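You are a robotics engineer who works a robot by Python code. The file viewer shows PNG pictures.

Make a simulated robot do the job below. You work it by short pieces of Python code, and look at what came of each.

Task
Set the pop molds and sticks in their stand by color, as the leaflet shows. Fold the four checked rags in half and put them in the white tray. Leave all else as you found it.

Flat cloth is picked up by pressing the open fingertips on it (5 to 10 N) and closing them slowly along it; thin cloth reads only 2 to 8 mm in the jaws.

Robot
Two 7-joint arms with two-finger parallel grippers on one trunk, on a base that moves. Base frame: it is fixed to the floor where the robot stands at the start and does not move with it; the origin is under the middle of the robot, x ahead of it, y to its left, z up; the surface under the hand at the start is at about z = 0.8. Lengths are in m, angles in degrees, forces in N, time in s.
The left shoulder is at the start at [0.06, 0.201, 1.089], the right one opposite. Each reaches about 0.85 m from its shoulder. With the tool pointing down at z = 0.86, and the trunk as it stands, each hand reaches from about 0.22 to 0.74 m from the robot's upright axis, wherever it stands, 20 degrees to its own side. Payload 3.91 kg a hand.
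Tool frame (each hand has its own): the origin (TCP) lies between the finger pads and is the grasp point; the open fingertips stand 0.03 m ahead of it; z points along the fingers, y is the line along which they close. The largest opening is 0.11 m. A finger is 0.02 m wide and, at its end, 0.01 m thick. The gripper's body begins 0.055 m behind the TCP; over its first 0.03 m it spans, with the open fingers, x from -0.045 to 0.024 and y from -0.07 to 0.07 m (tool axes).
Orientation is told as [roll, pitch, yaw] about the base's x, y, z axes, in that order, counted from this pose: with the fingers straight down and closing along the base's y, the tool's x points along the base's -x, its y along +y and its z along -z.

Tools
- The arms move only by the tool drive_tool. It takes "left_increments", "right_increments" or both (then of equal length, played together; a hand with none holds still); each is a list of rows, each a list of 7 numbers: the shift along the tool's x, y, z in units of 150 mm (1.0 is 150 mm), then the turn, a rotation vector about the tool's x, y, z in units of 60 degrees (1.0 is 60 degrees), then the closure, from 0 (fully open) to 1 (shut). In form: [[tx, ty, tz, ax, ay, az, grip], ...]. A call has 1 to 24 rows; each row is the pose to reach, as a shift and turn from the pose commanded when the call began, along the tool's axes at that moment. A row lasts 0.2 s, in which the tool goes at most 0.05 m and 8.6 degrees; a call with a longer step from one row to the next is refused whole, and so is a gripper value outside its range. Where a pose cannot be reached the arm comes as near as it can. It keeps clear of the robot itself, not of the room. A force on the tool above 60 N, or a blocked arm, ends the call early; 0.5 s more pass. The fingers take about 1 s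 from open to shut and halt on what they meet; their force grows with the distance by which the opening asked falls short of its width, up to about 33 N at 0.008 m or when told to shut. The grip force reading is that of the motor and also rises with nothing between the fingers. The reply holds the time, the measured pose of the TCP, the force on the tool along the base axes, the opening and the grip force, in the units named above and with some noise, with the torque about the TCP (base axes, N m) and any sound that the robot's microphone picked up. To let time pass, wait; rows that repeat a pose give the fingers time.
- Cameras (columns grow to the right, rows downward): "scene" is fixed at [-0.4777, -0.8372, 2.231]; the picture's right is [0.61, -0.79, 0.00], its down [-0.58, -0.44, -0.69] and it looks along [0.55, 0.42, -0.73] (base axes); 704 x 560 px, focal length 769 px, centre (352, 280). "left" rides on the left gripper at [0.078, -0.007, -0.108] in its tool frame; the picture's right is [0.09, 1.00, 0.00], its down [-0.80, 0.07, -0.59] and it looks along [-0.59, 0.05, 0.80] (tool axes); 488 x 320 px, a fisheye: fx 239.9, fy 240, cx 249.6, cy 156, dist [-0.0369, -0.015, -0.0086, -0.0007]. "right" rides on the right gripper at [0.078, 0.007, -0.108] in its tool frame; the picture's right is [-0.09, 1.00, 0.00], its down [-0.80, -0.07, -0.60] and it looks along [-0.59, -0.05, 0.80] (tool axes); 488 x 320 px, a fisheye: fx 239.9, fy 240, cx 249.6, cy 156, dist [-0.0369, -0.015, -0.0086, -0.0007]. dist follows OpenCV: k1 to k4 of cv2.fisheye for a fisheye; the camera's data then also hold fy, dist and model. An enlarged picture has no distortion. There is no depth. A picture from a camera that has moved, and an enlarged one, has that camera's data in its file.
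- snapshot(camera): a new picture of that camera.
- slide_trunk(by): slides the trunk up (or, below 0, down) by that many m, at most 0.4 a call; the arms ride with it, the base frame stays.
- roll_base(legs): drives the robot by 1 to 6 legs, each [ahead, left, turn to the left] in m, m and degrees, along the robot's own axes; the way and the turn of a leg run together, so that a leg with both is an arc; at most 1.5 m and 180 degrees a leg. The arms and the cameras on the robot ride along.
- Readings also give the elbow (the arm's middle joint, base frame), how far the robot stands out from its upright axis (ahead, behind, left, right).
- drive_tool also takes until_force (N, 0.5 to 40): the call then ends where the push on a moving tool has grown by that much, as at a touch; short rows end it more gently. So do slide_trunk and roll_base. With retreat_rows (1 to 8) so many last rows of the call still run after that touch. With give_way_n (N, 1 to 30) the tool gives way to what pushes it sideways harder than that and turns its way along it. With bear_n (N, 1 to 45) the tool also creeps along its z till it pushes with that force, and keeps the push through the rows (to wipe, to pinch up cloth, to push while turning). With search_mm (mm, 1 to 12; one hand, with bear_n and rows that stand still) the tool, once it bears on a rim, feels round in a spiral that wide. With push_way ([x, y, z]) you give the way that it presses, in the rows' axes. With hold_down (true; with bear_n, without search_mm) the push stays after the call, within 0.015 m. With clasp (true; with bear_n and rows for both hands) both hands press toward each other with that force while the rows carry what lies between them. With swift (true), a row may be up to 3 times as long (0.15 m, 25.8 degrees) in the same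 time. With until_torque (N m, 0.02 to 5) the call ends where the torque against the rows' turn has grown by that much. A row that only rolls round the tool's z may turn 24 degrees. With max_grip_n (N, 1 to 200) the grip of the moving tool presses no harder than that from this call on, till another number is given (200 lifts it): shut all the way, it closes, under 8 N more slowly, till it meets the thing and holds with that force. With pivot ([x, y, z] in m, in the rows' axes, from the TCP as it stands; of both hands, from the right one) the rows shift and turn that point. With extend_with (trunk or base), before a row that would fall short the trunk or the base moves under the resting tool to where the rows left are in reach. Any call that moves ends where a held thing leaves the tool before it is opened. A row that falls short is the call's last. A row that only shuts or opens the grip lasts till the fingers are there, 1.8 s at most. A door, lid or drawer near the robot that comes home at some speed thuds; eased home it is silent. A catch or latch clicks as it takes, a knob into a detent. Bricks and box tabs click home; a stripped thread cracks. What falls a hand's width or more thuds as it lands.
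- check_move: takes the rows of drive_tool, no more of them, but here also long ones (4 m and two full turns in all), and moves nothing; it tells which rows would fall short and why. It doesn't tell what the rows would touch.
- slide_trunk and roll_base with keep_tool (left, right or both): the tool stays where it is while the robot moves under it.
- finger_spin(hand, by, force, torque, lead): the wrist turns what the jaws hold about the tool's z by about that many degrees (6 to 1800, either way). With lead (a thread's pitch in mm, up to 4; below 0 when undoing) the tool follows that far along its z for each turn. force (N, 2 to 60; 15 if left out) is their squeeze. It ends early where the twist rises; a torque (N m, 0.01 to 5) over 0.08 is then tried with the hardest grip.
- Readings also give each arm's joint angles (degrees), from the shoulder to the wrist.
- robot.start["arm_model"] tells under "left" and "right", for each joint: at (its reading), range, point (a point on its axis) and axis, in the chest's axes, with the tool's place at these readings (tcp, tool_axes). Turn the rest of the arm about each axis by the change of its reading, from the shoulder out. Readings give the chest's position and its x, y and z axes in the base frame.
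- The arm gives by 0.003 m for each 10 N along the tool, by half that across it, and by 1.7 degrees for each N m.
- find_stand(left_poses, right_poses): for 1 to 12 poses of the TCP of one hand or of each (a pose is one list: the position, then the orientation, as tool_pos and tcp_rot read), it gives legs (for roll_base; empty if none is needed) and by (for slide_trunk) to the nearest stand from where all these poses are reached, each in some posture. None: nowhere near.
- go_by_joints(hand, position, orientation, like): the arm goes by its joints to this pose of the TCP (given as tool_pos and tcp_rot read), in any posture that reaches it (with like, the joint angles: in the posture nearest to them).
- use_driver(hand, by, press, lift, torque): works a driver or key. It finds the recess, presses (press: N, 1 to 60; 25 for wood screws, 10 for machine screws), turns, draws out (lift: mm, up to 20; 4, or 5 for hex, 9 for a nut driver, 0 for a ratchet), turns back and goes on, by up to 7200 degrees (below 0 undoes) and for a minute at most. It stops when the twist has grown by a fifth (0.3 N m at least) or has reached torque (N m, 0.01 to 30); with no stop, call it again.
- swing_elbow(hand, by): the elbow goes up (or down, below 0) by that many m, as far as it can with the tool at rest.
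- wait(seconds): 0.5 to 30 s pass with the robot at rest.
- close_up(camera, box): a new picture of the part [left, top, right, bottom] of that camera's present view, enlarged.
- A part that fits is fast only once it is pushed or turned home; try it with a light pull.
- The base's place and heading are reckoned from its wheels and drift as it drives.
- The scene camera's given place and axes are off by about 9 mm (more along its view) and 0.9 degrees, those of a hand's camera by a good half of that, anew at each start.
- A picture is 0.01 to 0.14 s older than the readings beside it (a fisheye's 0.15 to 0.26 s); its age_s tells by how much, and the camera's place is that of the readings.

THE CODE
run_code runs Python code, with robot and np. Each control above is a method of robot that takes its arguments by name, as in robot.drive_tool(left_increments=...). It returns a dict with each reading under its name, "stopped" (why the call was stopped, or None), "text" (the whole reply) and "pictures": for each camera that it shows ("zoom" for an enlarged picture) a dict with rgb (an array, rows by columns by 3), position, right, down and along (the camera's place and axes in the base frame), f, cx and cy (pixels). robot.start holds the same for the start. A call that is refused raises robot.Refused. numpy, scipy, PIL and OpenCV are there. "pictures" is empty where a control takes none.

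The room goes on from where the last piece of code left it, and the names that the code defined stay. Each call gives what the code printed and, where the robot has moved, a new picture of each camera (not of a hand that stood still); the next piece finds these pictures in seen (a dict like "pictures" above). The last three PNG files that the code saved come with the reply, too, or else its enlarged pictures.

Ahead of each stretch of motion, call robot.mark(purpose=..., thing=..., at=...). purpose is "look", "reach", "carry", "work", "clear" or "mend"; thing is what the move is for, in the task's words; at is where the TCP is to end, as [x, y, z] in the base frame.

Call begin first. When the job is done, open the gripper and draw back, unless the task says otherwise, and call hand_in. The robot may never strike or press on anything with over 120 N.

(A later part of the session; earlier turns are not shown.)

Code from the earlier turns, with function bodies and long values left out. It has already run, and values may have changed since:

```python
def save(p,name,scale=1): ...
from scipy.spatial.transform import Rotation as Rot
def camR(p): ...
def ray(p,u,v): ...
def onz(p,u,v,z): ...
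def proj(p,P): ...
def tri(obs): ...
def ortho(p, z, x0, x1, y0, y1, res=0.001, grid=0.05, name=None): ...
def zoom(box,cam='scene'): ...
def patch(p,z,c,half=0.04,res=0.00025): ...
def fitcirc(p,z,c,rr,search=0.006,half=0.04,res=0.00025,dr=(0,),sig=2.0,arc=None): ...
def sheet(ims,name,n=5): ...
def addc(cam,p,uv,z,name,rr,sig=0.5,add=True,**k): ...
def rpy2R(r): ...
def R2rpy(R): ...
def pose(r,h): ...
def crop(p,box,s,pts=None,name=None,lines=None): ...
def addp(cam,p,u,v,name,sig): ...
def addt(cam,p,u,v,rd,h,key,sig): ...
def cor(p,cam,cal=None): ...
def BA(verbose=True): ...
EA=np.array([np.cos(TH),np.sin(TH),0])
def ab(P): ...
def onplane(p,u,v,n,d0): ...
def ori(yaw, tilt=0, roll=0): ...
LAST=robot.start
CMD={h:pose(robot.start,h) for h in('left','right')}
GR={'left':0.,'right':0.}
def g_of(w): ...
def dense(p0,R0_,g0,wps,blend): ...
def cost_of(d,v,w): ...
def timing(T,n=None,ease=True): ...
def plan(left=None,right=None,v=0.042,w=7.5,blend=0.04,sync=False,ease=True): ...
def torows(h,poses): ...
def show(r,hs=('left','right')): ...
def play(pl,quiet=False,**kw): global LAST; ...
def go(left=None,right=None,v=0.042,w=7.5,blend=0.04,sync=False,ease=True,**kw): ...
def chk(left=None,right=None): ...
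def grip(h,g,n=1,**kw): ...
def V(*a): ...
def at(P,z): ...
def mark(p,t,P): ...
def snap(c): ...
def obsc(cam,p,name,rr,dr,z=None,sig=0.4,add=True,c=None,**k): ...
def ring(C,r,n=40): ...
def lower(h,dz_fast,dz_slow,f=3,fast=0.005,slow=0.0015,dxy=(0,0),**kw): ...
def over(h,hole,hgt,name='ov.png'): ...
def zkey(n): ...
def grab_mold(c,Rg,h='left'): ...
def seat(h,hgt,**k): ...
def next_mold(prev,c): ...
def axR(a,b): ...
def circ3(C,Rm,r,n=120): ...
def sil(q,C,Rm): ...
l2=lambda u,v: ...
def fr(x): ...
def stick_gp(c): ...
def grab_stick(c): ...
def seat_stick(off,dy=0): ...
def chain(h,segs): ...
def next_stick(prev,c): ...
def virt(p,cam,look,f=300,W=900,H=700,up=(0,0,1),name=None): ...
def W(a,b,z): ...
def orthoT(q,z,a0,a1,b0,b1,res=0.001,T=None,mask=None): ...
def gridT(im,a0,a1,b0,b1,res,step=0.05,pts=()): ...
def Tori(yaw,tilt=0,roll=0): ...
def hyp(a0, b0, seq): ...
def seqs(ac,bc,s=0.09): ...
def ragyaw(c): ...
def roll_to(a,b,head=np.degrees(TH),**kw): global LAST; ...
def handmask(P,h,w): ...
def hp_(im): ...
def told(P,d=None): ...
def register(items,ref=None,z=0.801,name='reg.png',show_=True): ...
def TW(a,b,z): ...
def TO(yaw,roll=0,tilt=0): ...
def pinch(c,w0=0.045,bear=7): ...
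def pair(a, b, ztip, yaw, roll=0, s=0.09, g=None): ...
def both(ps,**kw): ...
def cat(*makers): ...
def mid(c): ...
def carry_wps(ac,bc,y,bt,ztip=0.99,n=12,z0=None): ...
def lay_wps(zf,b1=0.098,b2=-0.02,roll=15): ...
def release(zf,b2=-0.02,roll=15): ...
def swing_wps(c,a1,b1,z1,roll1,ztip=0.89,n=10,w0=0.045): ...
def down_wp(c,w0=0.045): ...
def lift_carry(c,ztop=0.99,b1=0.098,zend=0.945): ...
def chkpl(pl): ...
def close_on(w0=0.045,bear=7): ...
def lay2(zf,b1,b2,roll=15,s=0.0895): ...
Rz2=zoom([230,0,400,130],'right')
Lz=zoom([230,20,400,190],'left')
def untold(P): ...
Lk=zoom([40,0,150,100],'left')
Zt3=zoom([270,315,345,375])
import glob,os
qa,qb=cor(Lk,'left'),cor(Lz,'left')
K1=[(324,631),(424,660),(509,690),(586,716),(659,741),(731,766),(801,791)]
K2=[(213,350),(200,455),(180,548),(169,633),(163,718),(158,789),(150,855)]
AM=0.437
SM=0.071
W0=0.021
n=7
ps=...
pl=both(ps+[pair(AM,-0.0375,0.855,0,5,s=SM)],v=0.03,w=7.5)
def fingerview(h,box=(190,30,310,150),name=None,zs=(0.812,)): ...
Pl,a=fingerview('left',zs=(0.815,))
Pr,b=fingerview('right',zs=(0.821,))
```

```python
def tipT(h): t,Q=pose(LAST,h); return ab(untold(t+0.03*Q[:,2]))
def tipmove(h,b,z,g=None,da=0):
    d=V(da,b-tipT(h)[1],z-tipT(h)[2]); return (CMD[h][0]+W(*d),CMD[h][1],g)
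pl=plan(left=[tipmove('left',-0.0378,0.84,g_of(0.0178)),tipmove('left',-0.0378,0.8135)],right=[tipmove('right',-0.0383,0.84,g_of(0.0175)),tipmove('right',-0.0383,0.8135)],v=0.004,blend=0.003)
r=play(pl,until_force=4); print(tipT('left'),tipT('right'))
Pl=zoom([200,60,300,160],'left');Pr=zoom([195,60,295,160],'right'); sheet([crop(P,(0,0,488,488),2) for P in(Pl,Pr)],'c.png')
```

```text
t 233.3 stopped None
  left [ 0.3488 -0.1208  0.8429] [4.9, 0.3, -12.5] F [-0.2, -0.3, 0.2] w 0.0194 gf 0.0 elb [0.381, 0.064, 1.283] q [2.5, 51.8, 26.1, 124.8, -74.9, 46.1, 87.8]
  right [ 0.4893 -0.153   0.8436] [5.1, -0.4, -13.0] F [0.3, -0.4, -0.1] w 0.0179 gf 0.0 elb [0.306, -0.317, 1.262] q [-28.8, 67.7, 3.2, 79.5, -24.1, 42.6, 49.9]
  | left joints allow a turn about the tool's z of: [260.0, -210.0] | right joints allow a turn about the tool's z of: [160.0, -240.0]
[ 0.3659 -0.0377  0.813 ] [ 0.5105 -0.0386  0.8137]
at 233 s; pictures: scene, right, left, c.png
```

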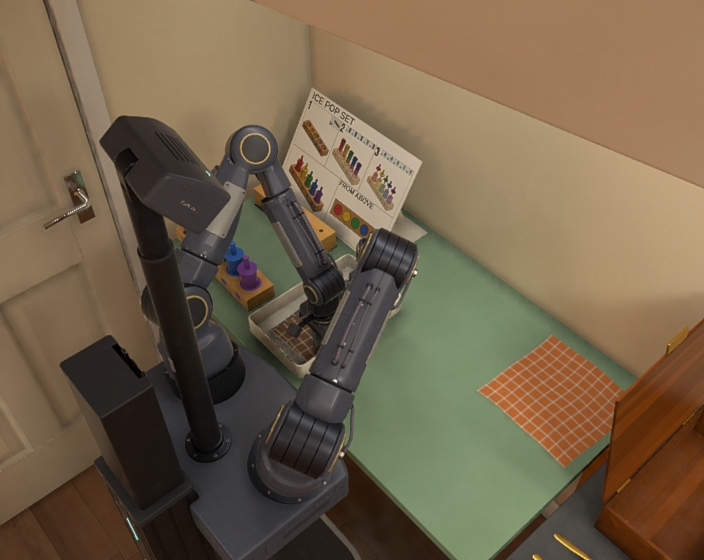

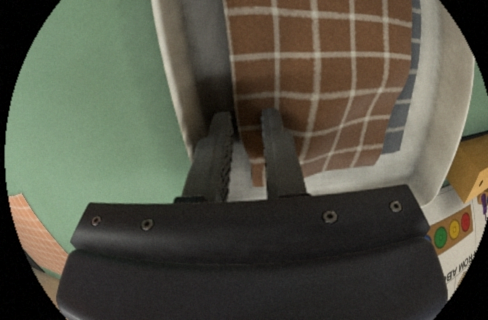

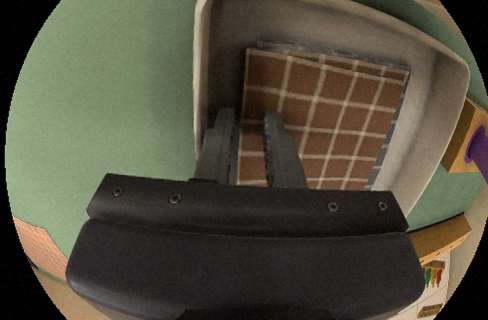

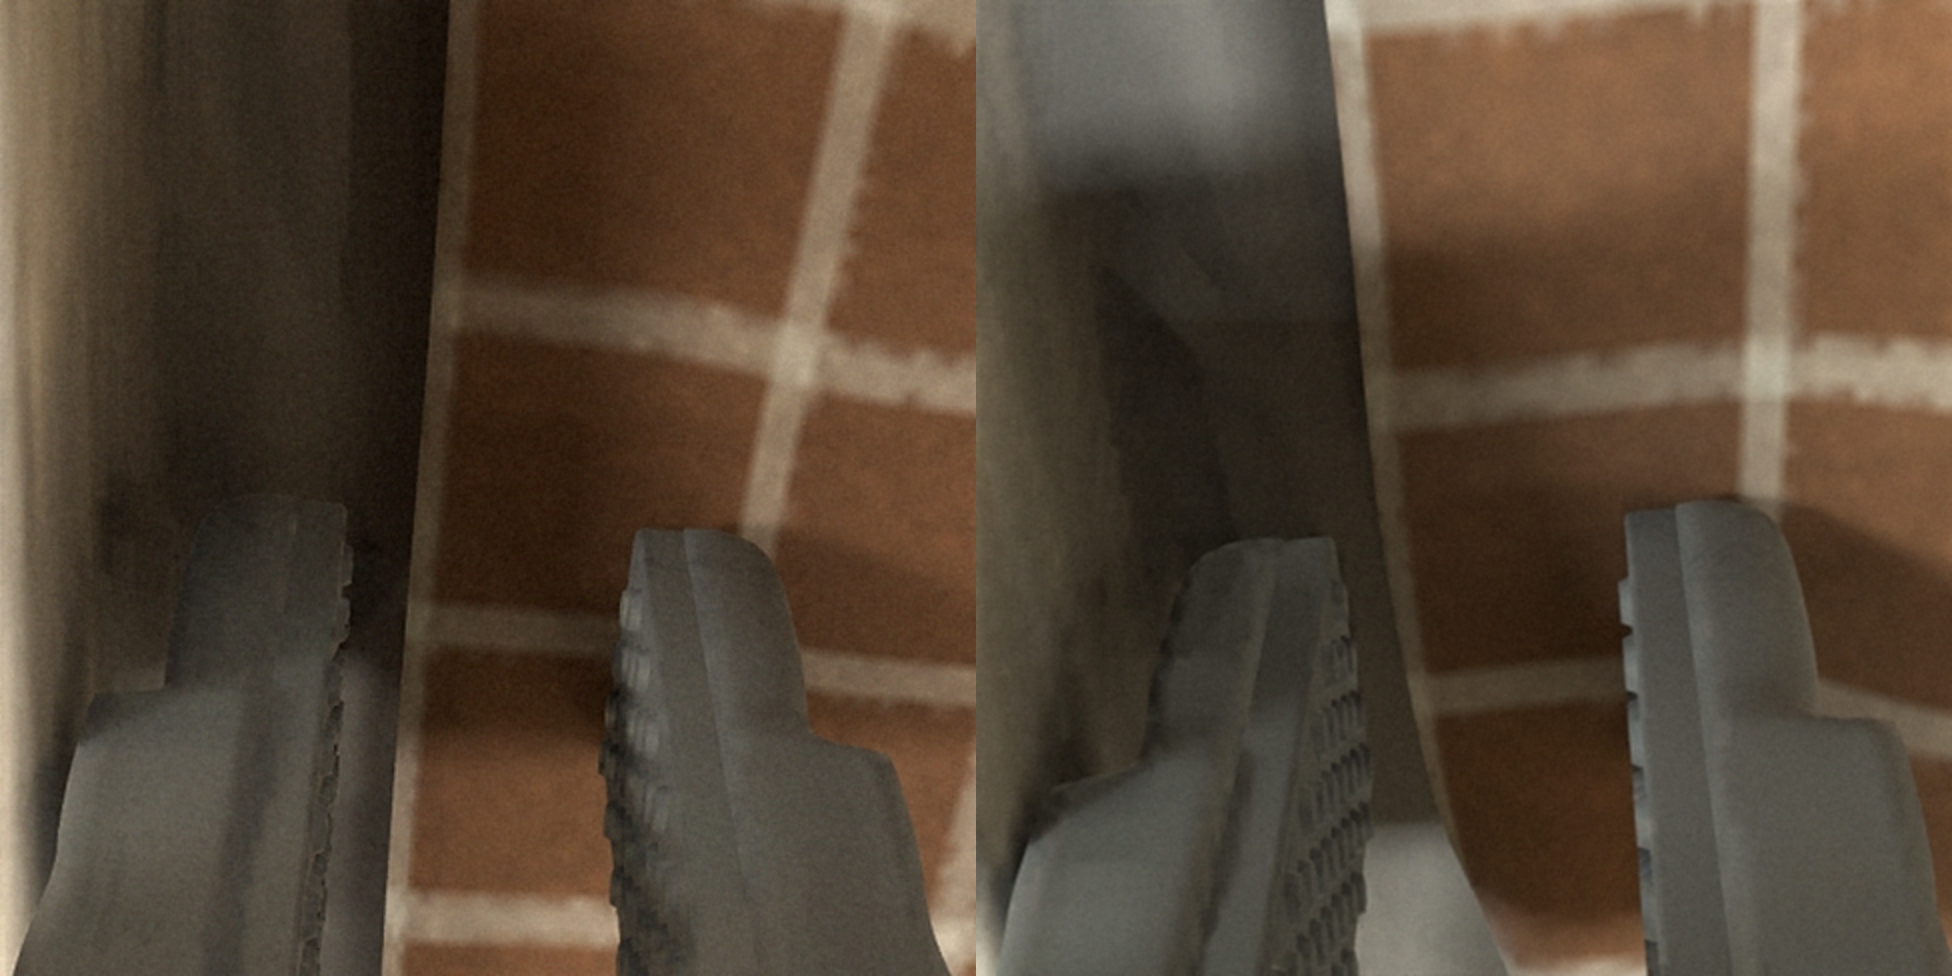

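```python
for P,h,uv,a_ in((Pl,'left',(405,622),0.3657),(Pr,'right',(449,695),0.514)):
    X=onplane(cor(P,h),uv[0]/2,uv[1]/2,EA,ab(TW(a_,-0.043,0))[0]); print(h,'edge',ab(untold(X)))
r=play({h:[(*CMD[h],GR[h])]*4 for h in('left','right')},bear_n=2.5); print(tipT('left'),tipT('right'))
Pl=zoom([200,60,300,160],'left');Pr=zoom([195,60,295,160],'right'); sheet([crop(P,(0,0,488,488),2) for P in(Pl,Pr)],'c.png')
```

```text
left edge [ 0.3657 -0.0434  0.8117]
right edge [ 0.514  -0.0438  0.8127]
t 234.5 stopped None
  left [ 0.3488 -0.1207  0.8408] [4.8, 0.3, -12.5] F [-0.4, -0.2, 0.2] w 0.0194 gf 0.1 elb [0.382, 0.063, 1.282] q [2.4, 52.1, 25.8, 124.8, -75.4, 45.9, 88.1]
  right [ 0.4888 -0.1527  0.8404] [5.1, -0.4, -13.0] F [-0.3, -0.7, 0.2] w 0.0179 gf 0.1 elb [0.307, -0.316, 1.26] q [-28.8, 68.1, 3.1, 79.5, -24.2, 42.2, 49.9]
  | left joints allow a turn about the tool's z of: [260.0, -210.0] | right joints allow a turn about the tool's z of: [160.0, -240.0]
[ 0.3659 -0.0376  0.8109] [ 0.5099 -0.0384  0.8105]
at 234 s; pictures: scene, right, c.png
```

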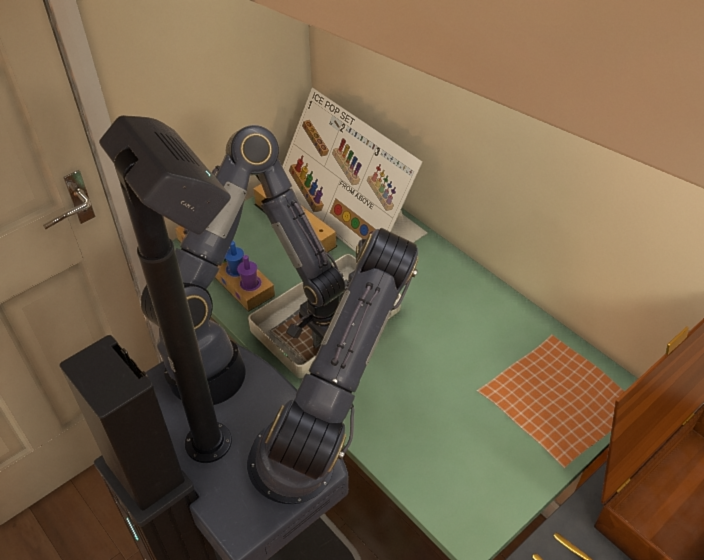

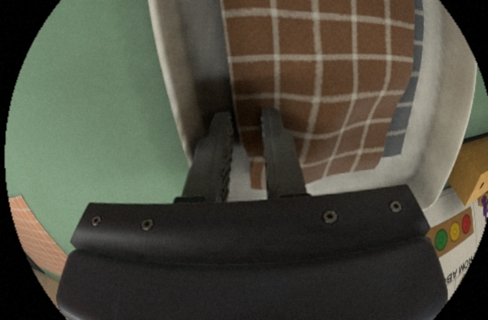

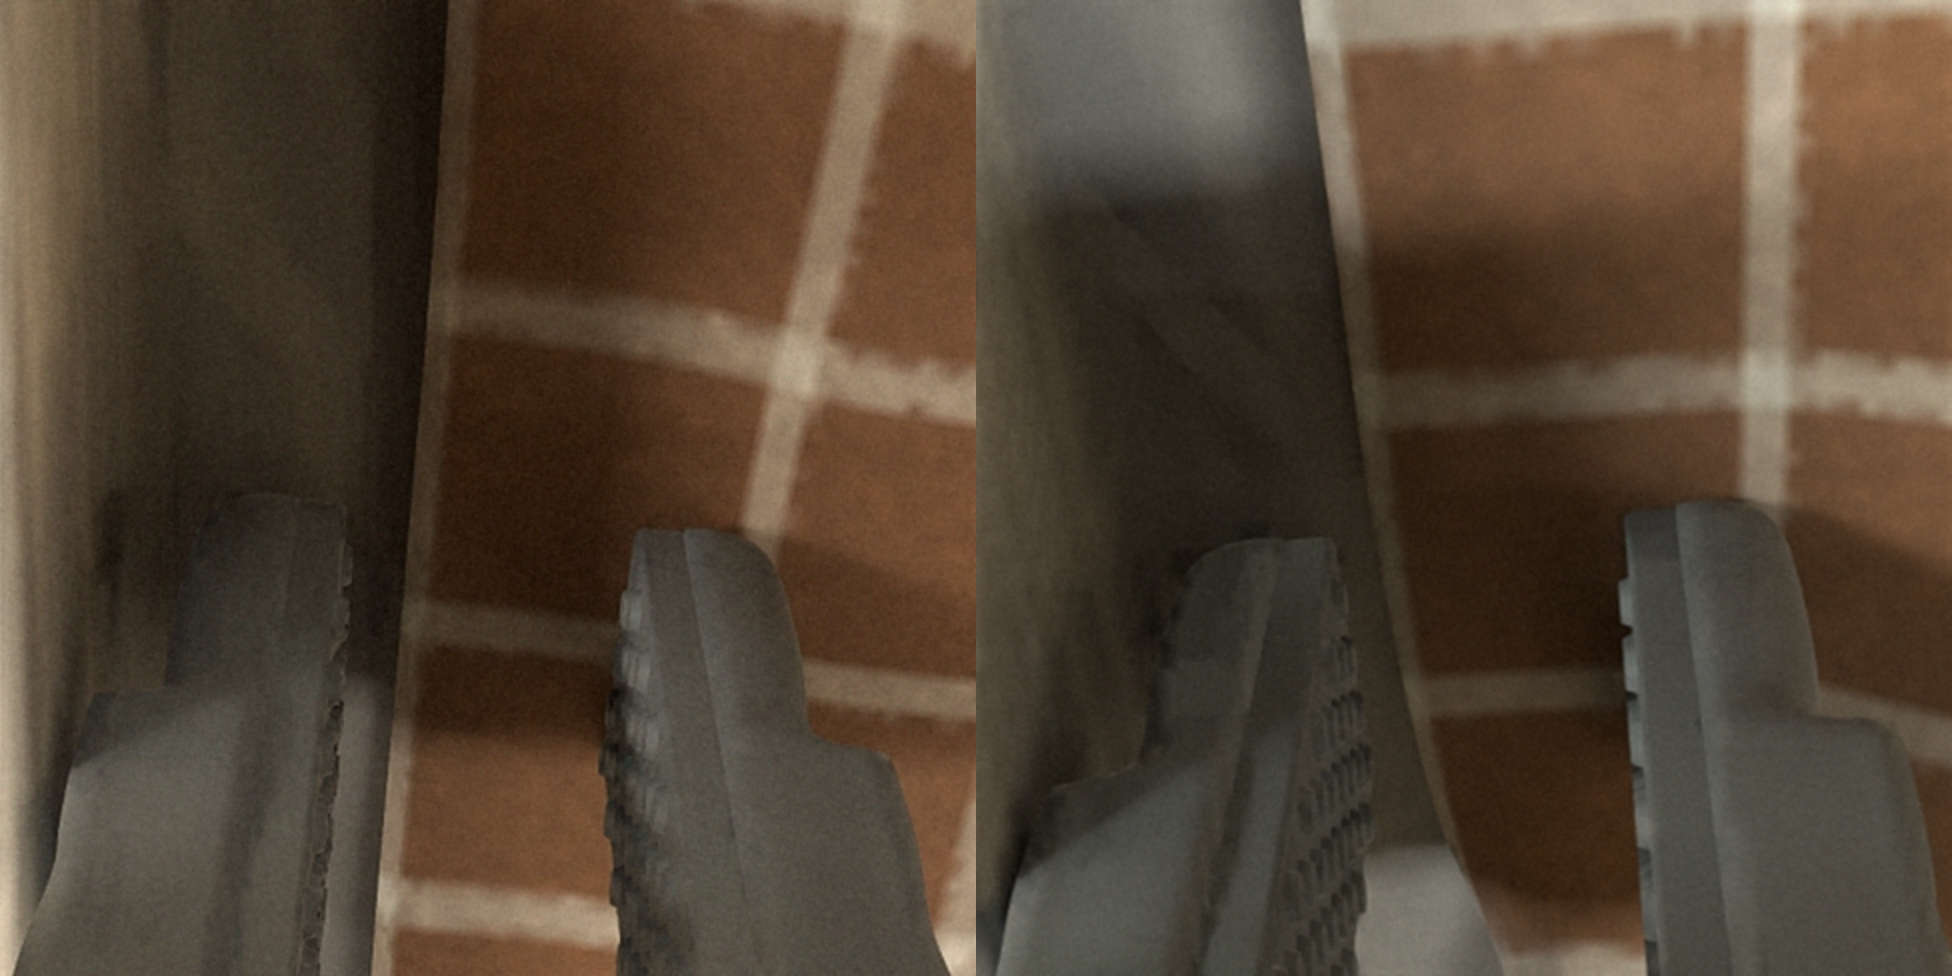

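```python
r=play({h:[(*CMD[h],GR[h])]*5 for h in('left','right')},bear_n=3); print(tipT('left'),tipT('right'))
Pl=zoom([200,60,300,160],'left');Pr=zoom([195,60,295,160],'right'); sheet([crop(P,(0,0,488,488),2) for P in(Pl,Pr)],'c.png')
```

```text
t 235.7 stopped None
  left [ 0.3491 -0.1203  0.8386] [4.8, 0.3, -12.5] F [-0.8, -0.7, 1.8] w 0.0194 gf 0.1 elb [0.383, 0.062, 1.28] q [2.4, 52.4, 25.5, 124.7, -75.8, 45.7, 88.3]
  right [ 0.489  -0.1526  0.8385] [5.2, -0.4, -13.0] F [-0.2, -0.8, 2.7] w 0.0179 gf 0.1 elb [0.308, -0.315, 1.259] q [-28.7, 68.3, 3.0, 79.4, -24.2, 41.9, 49.9]
  | left joints allow a turn about the tool's z of: [260.0, -210.0] | right joints allow a turn about the tool's z of: [160.0, -240.0]
[ 0.3661 -0.0372  0.8087] [ 0.5101 -0.0382  0.8086]
at 236 s; pictures: scene, c.png
```

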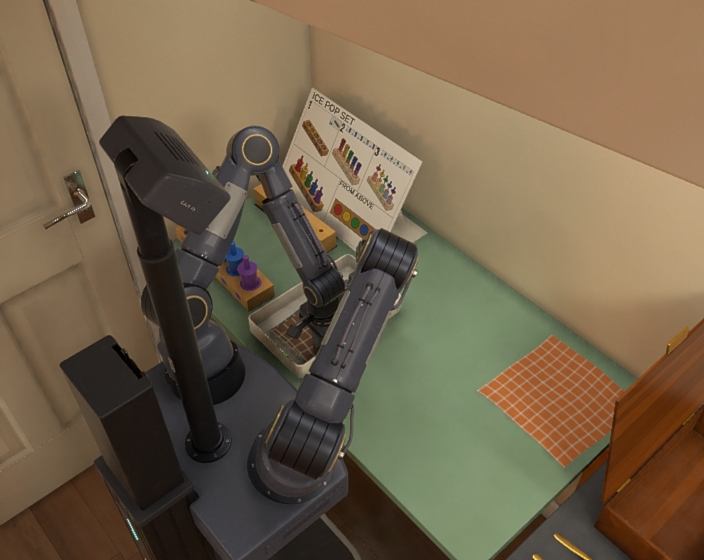

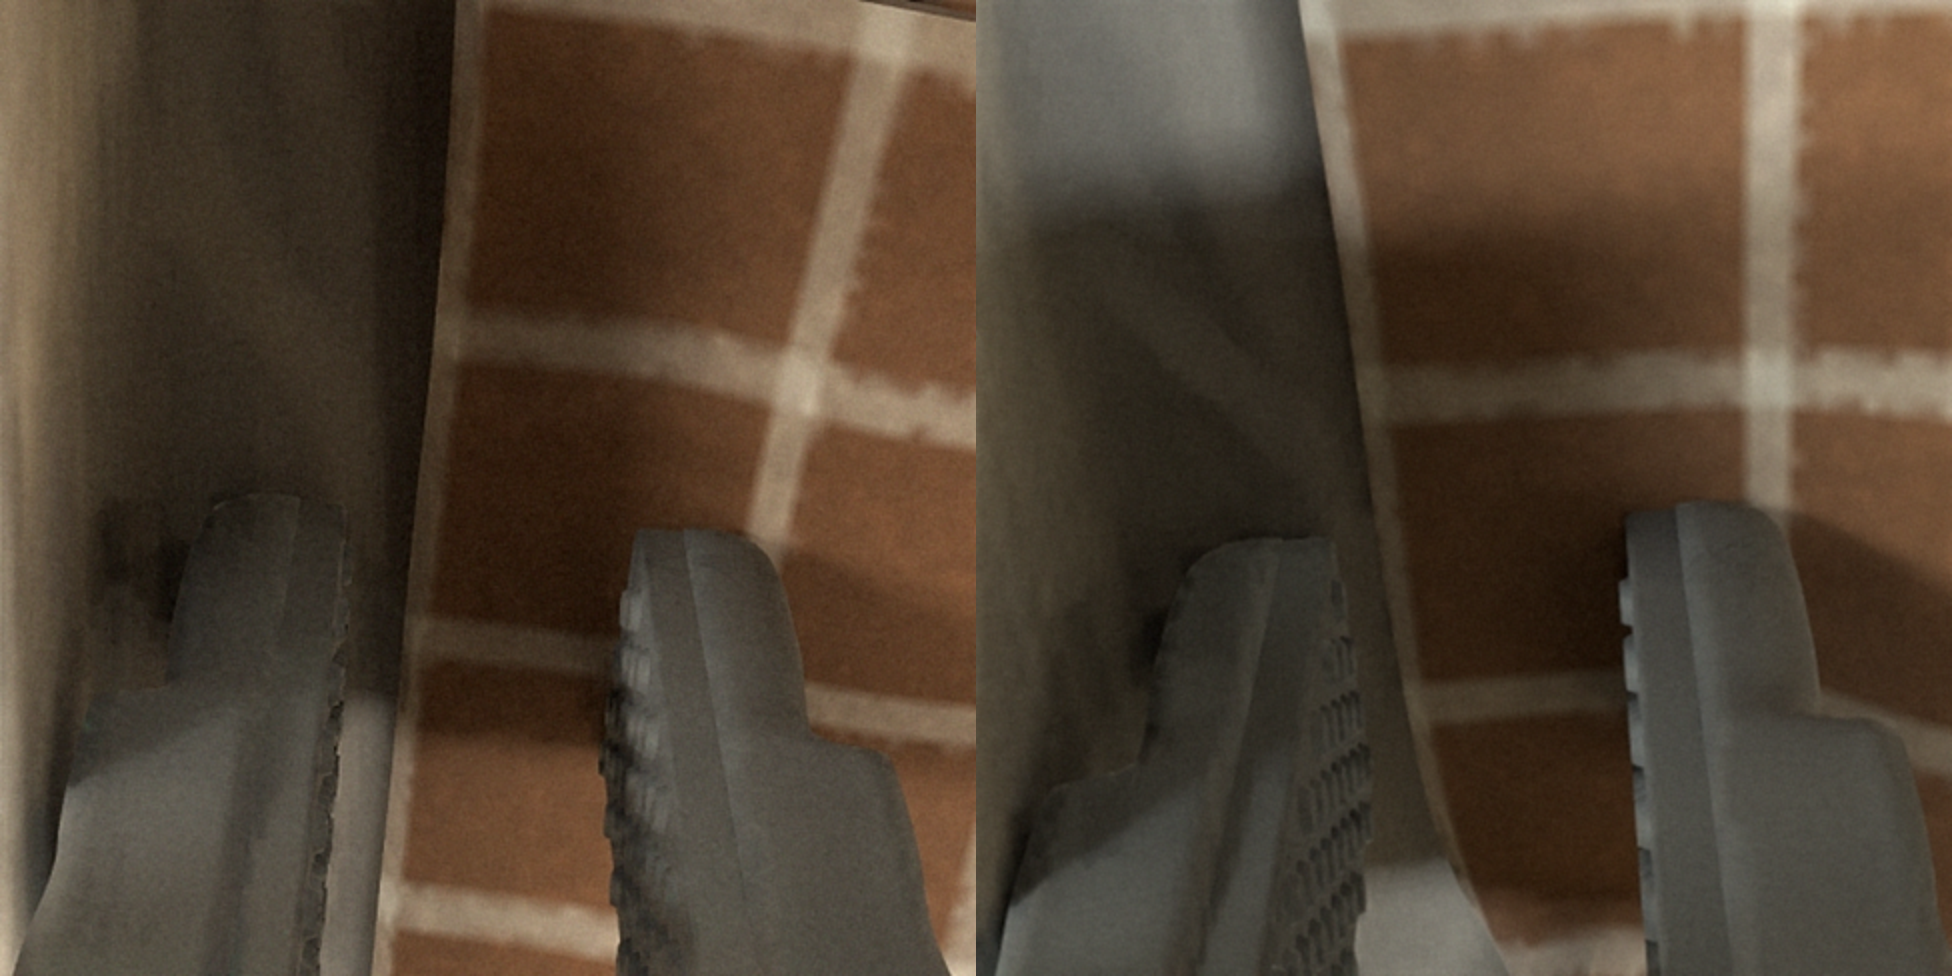

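```python
def rolled(h,deg,w):
    p,Q=CMD[h]; pin=p+Q@V(0,w/2,0.03); Rr=Rot.from_rotvec(-Q[:,0]*np.radians(deg)).as_matrix(); return pin+Rr@(p-pin),Rr@Q
pl={}
for h,d in(('left',2.5),('right',4)):
    w=LAST[h+'_gripper_width']; a=rolled(h,d,w); print(R2rpy(a[1]),a[0]-CMD[h][0])
    pl[h]=[(*rolled(h,d/2,w),g_of(0.0135)),(*a,g_of(0.0135)),(*a,1.0),(*a,1.0),(*a,1.0)]
r=play(pl); print(tipT('left'),tipT('right'))
Pl=zoom([190,30,320,160],'left');Pr=zoom([180,30,310,160],'right'); sheet([crop(P,(0,0,488,488),2) for P in(Pl,Pr)],'c.png')
```

```text
[  7.3   0.3 -12.5] [-0.0003 -0.0012 -0.0006]
[  9.2  -0.4 -13. ] [-0.0004 -0.0019 -0.0009]
t 242.0 stopped None
  left [ 0.3482 -0.1226  0.8393] [7.7, 0.2, -12.7] F [-0.7, -1.2, 5.5] w 0.0065 gf 9.8 elb [0.384, 0.049, 1.28] q [-0.2, 53.4, 25.0, 123.8, -75.0, 48.4, 89.5]
  right [ 0.4888 -0.1541  0.8383] [8.9, -0.3, -12.9] F [-0.3, 0.3, 2.2] w 0.0011 gf 0.6 elb [0.309, -0.331, 1.259] q [-26.0, 67.4, 4.8, 81.4, -23.6, 38.7, 47.8]
  | left joints allow a turn about the tool's z of: [260.0, -200.0] | right joints allow a turn about the tool's z of: [170.0, -240.0]
[ 0.3658 -0.0381  0.8096] [ 0.5102 -0.0378  0.8087]
at 242 s; pictures: scene, right, left, c.png
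```

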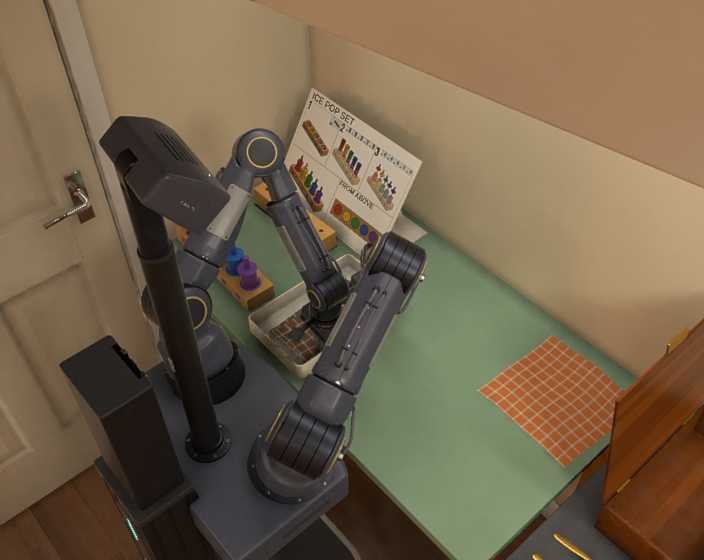

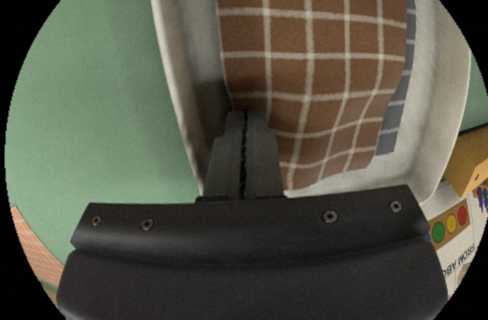

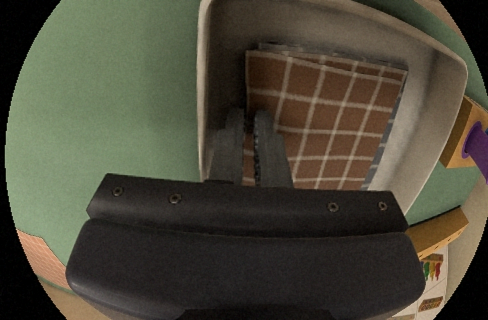

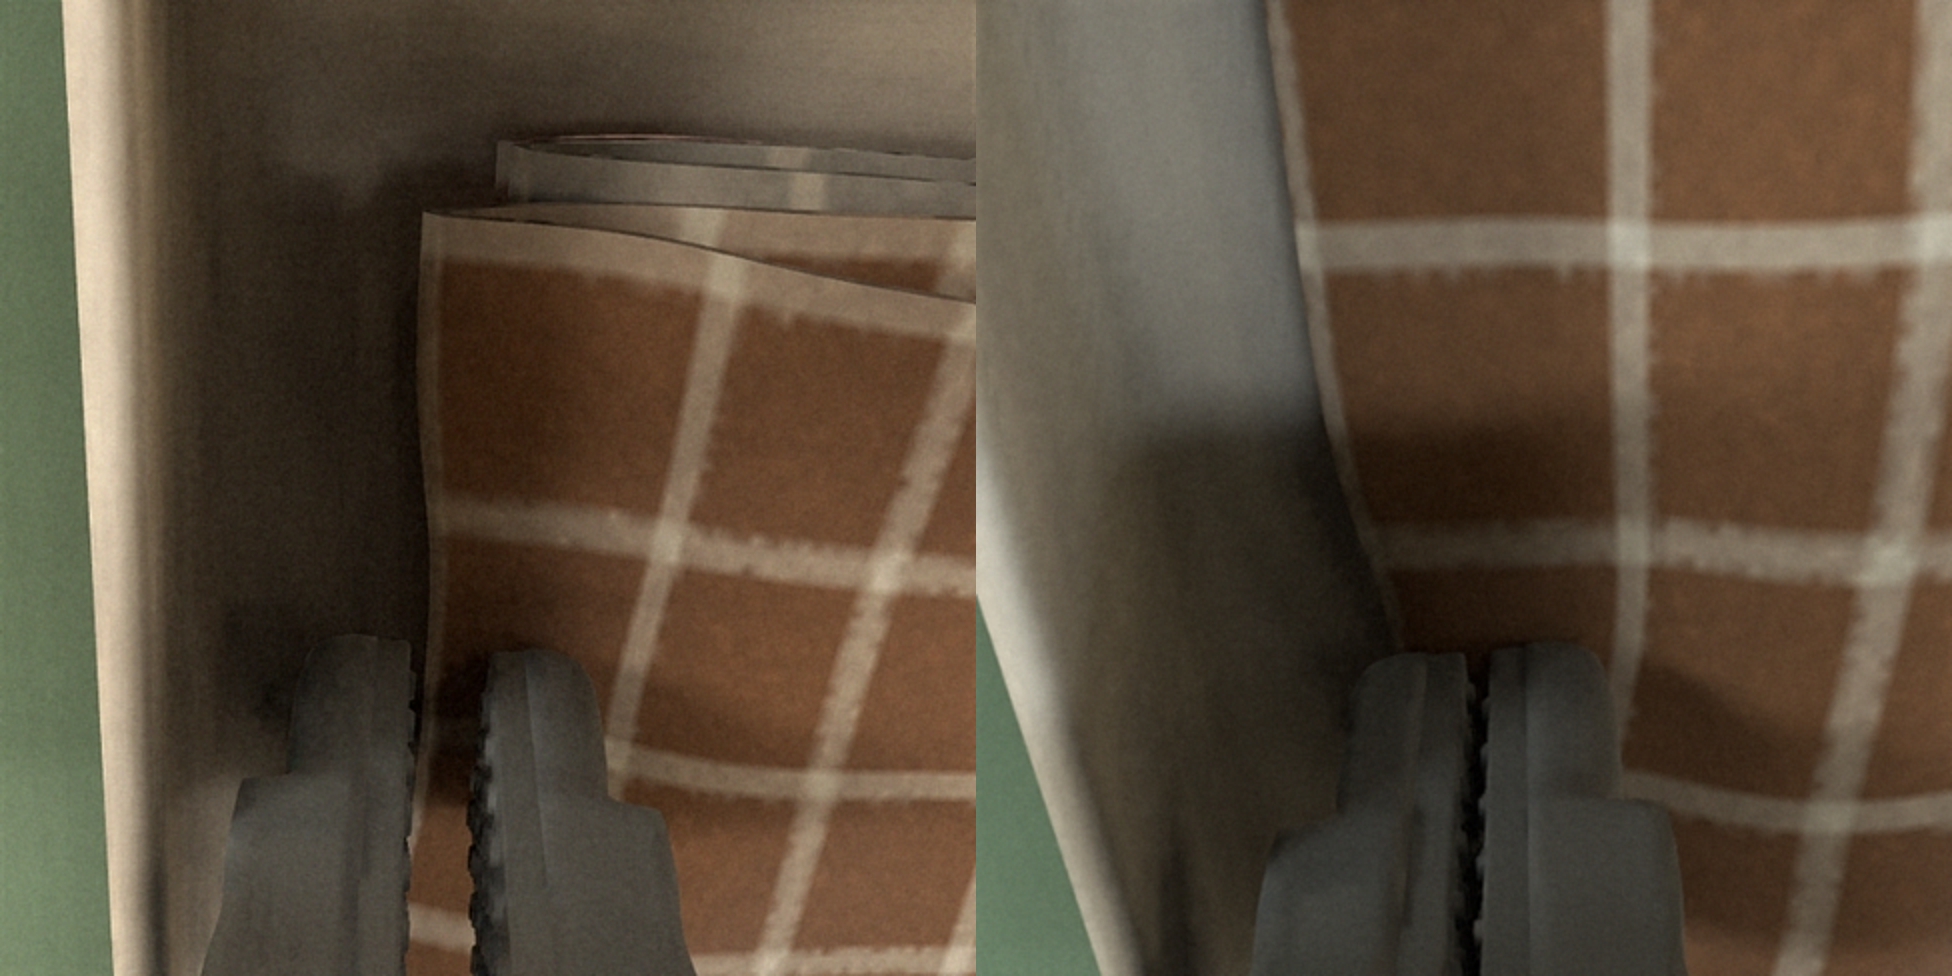

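```python
Rn=zoom([230,20,440,200],'right'); Ln=zoom([250,30,430,200],'left')
b1=(0.44,0.58,-0.06,0.11); b2=(0.29,0.43,-0.06,0.11)
sheet([gridT(orthoT(cor(P,h),0.811,*bx,res=0.00025,T=told),*bx,0.00025,step=0.02) for P,h,bx in((Rz2,'right',b1),(Rn,'right',b1),(Lz,'left',b2),(Ln,'left',b2))],'t.png',2)
```

```text
at 242 s; pictures: t.png
```

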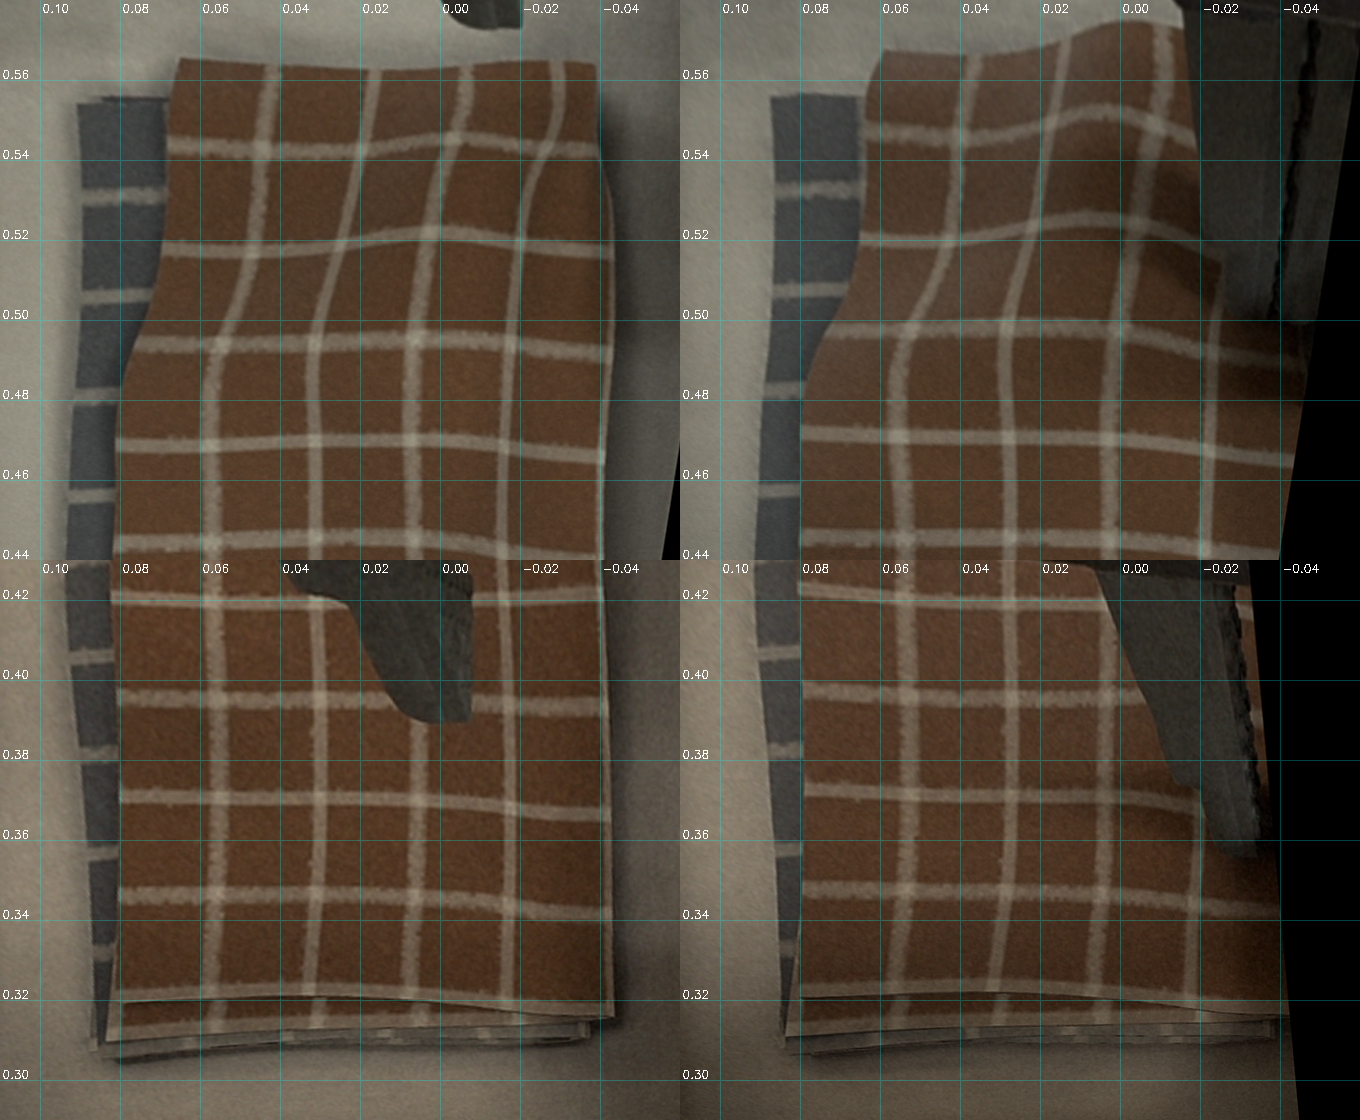

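```python
mark('mend','brown checked rag',TW(0.345,0.05,0.84))
pl={'left':[(*CMD['left'],g_of(0.018))]*2,'right':[(CMD['right'][0]+V(0,0,0.003),CMD['right'][1],1.0),(CMD['right'][0]+V(0,0,0.006),CMD['right'][1],1.0)]}
play(pl,quiet=True)
def one(a,b,ztip,yaw=0,roll=0,g=None,tilt=0): R=TO(yaw,roll,tilt); return (TW(a,b,ztip)-0.03*R[:,2],R,g)
WZ=0.036
r=go(left=[one(0.366,-0.036,0.84,0,6)+(0.015,),one(0.345,0.049,0.845,0,0,g_of(WZ))+(0.012,),one(0.345,0.049,0.825)],
     right=[one(0.51,-0.036,0.845,0,6)+(0.015,),one(0.545,0.034,0.848,0,0,g_of(WZ))+(0.012,),one(0.545,0.034,0.83)],v=0.018)
print(tipT('left'),tipT('right'))
Pl,a=fingerview('left',box=(150,20,350,190),zs=(0.811,)); Pr,b=fingerview('right',box=(150,20,350,190),zs=(0.812,)); sheet([a,b],'c.png')
```

```text
t 245.8 stopped None
  left [ 0.3473 -0.0291  0.8543] [0.4, 0.0, -12.7] F [-0.2, -0.2, 0.2] w 0.0365 gf 0.1 elb [0.333, 0.152, 1.313] q [19.8, 38.8, 24.2, 134.5, -77.7, 36.4, 73.9]
  right [ 0.5402 -0.0864  0.8582] [-0.2, 0.3, -12.4] F [0.0, -0.8, -0.2] w 0.0357 gf 0.0 elb [0.318, -0.253, 1.209] q [-35.5, 80.4, 3.6, 51.4, -22.1, 62.6, 49.2]
  | left joints allow a turn about the tool's z of: [250.0, -240.0] | right joints allow a turn about the tool's z of: [140.0, -230.0]
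[0.3448 0.0492 0.8243] [0.5454 0.0347 0.8282]
at 246 s; pictures: scene, right, left, c.png
```

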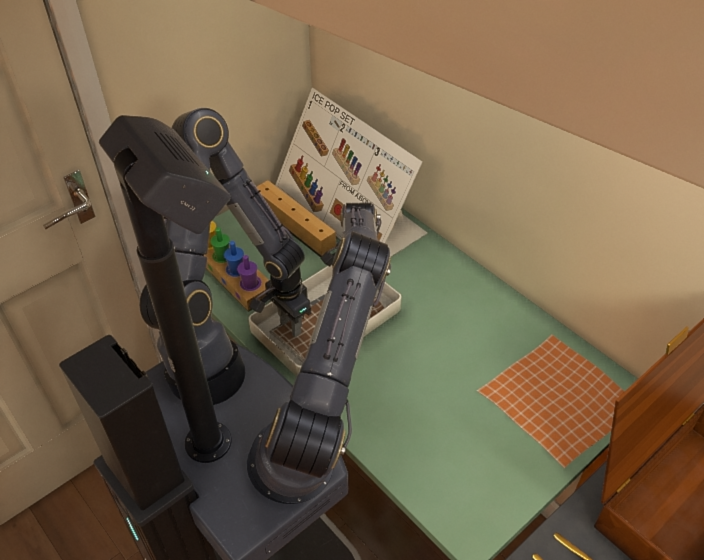

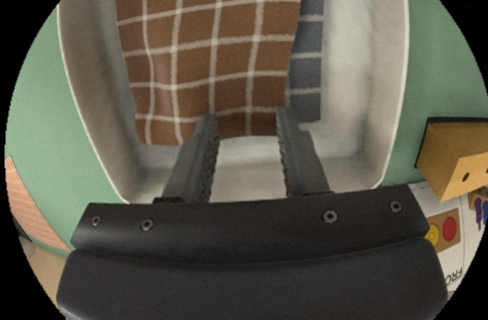

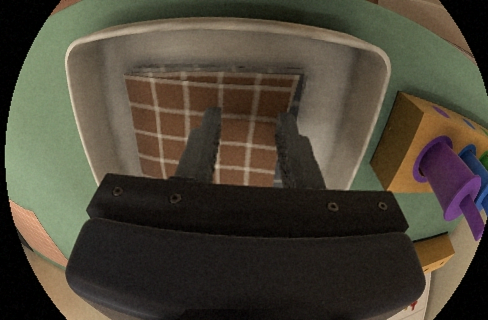

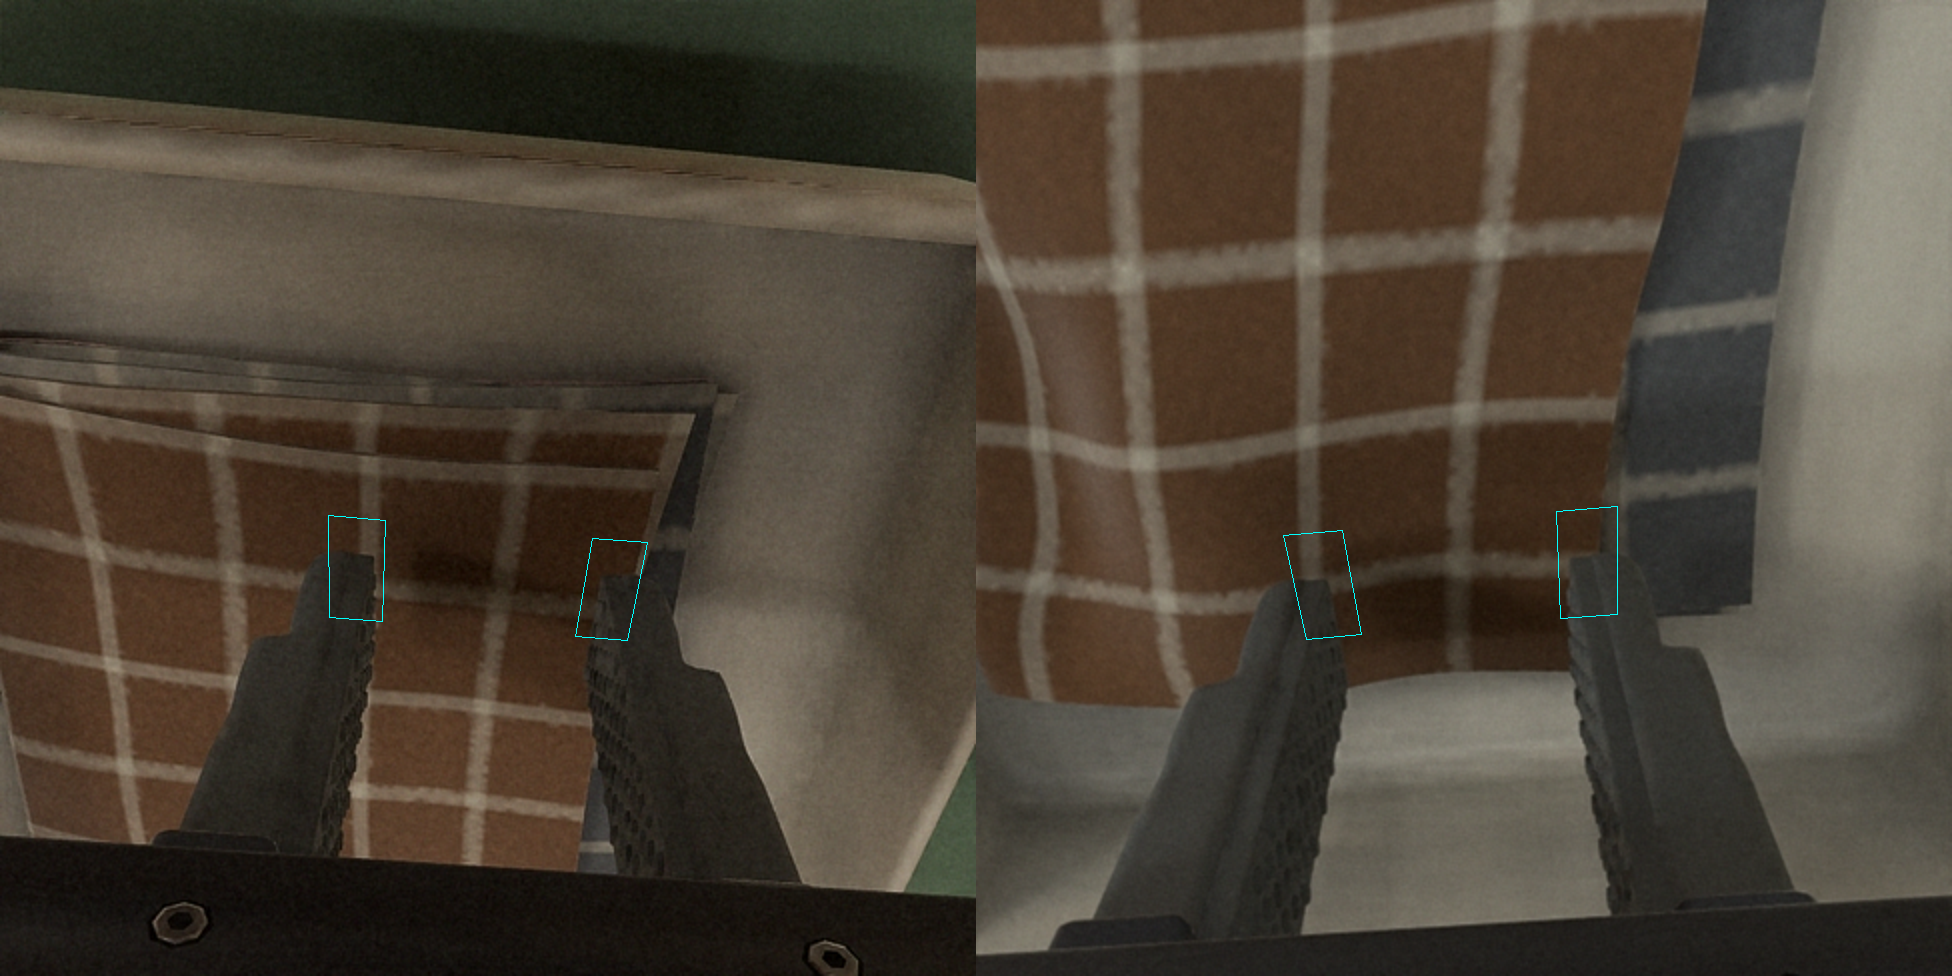

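```python
r=go(left=[tipmove('left',0.045,0.817),tipmove('left',0.045,0.812)],right=[tipmove('right',0.0285,0.82),tipmove('right',0.0285,0.811)],v=0.005,blend=0.002,ease=False,quiet=True)
r=play({h:[(*CMD[h],GR[h])]*6 for h in('left','right')},bear_n=3.5); print(tipT('left'),tipT('right'),r['left_torque'],r['right_torque'])
BX=(150,20,350,190)
P0=[zoom(list(BX),h) for h in('left','right')]
r=play({h:[(*CMD[h],g) for g in(g_of(0.030),g_of(0.024),g_of(0.024))] for h in('left','right')},bear_n=3.5); print(tipT('left'),tipT('right'),r['left_torque'],r['right_torque'])
P1=[zoom(list(BX),h) for h in('left','right')]
sheet([crop(P,(60,120,428,400),2.6) for P in P0+P1],'c.png',2)
```

```text
t 249.2 stopped None
  left [ 0.3467 -0.0329  0.8425] [0.3, 0.0, -12.7] F [-0.2, -0.6, 2.5] w 0.0293 gf 1.7 elb [0.345, 0.145, 1.304] q [18.5, 41.5, 22.4, 134.0, -81.6, 35.5, 77.8]
  right [ 0.5382 -0.0923  0.8424] [-0.1, 0.3, -12.4] F [-0.1, 0.1, 3.8] w 0.0357 gf 0.5 elb [0.32, -0.255, 1.204] q [-34.7, 81.2, 3.2, 52.8, -22.3, 60.3, 49.1]
  | left joints allow a turn about the tool's z of: [250.0, -240.0] | right joints allow a turn about the tool's z of: [140.0, -230.0]
[0.345  0.0453 0.8125] [0.5447 0.0285 0.8124] [0.07, -0.03, 0.01] [0.06, -0.01, 0.01]
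t 250.9 stopped None
  left [ 0.3466 -0.0326  0.8423] [0.4, 0.1, -12.3] F [0.0, -0.5, 2.9] w 0.0236 gf 0.3 elb [0.345, 0.145, 1.303] q [18.5, 41.5, 22.4, 133.9, -81.3, 35.6, 77.9]
  right [ 0.539  -0.0922  0.8425] [-0.2, 0.5, -12.5] F [-0.8, -0.5, 3.8] w 0.0239 gf 1.1 elb [0.321, -0.254, 1.203] q [-34.7, 81.4, 3.2, 52.1, -22.2, 60.8, 48.9]
  | left joints allow a turn about the tool's z of: [250.0, -240.0] | right joints allow a turn about the tool's z of: [140.0, -230.0]
[0.3448 0.0456 0.8123] [0.5453 0.0288 0.8125] [0.07, -0.04, 0.01] [0.06, 0.04, 0.02]
at 251 s; pictures: scene, right, left, c.png
```

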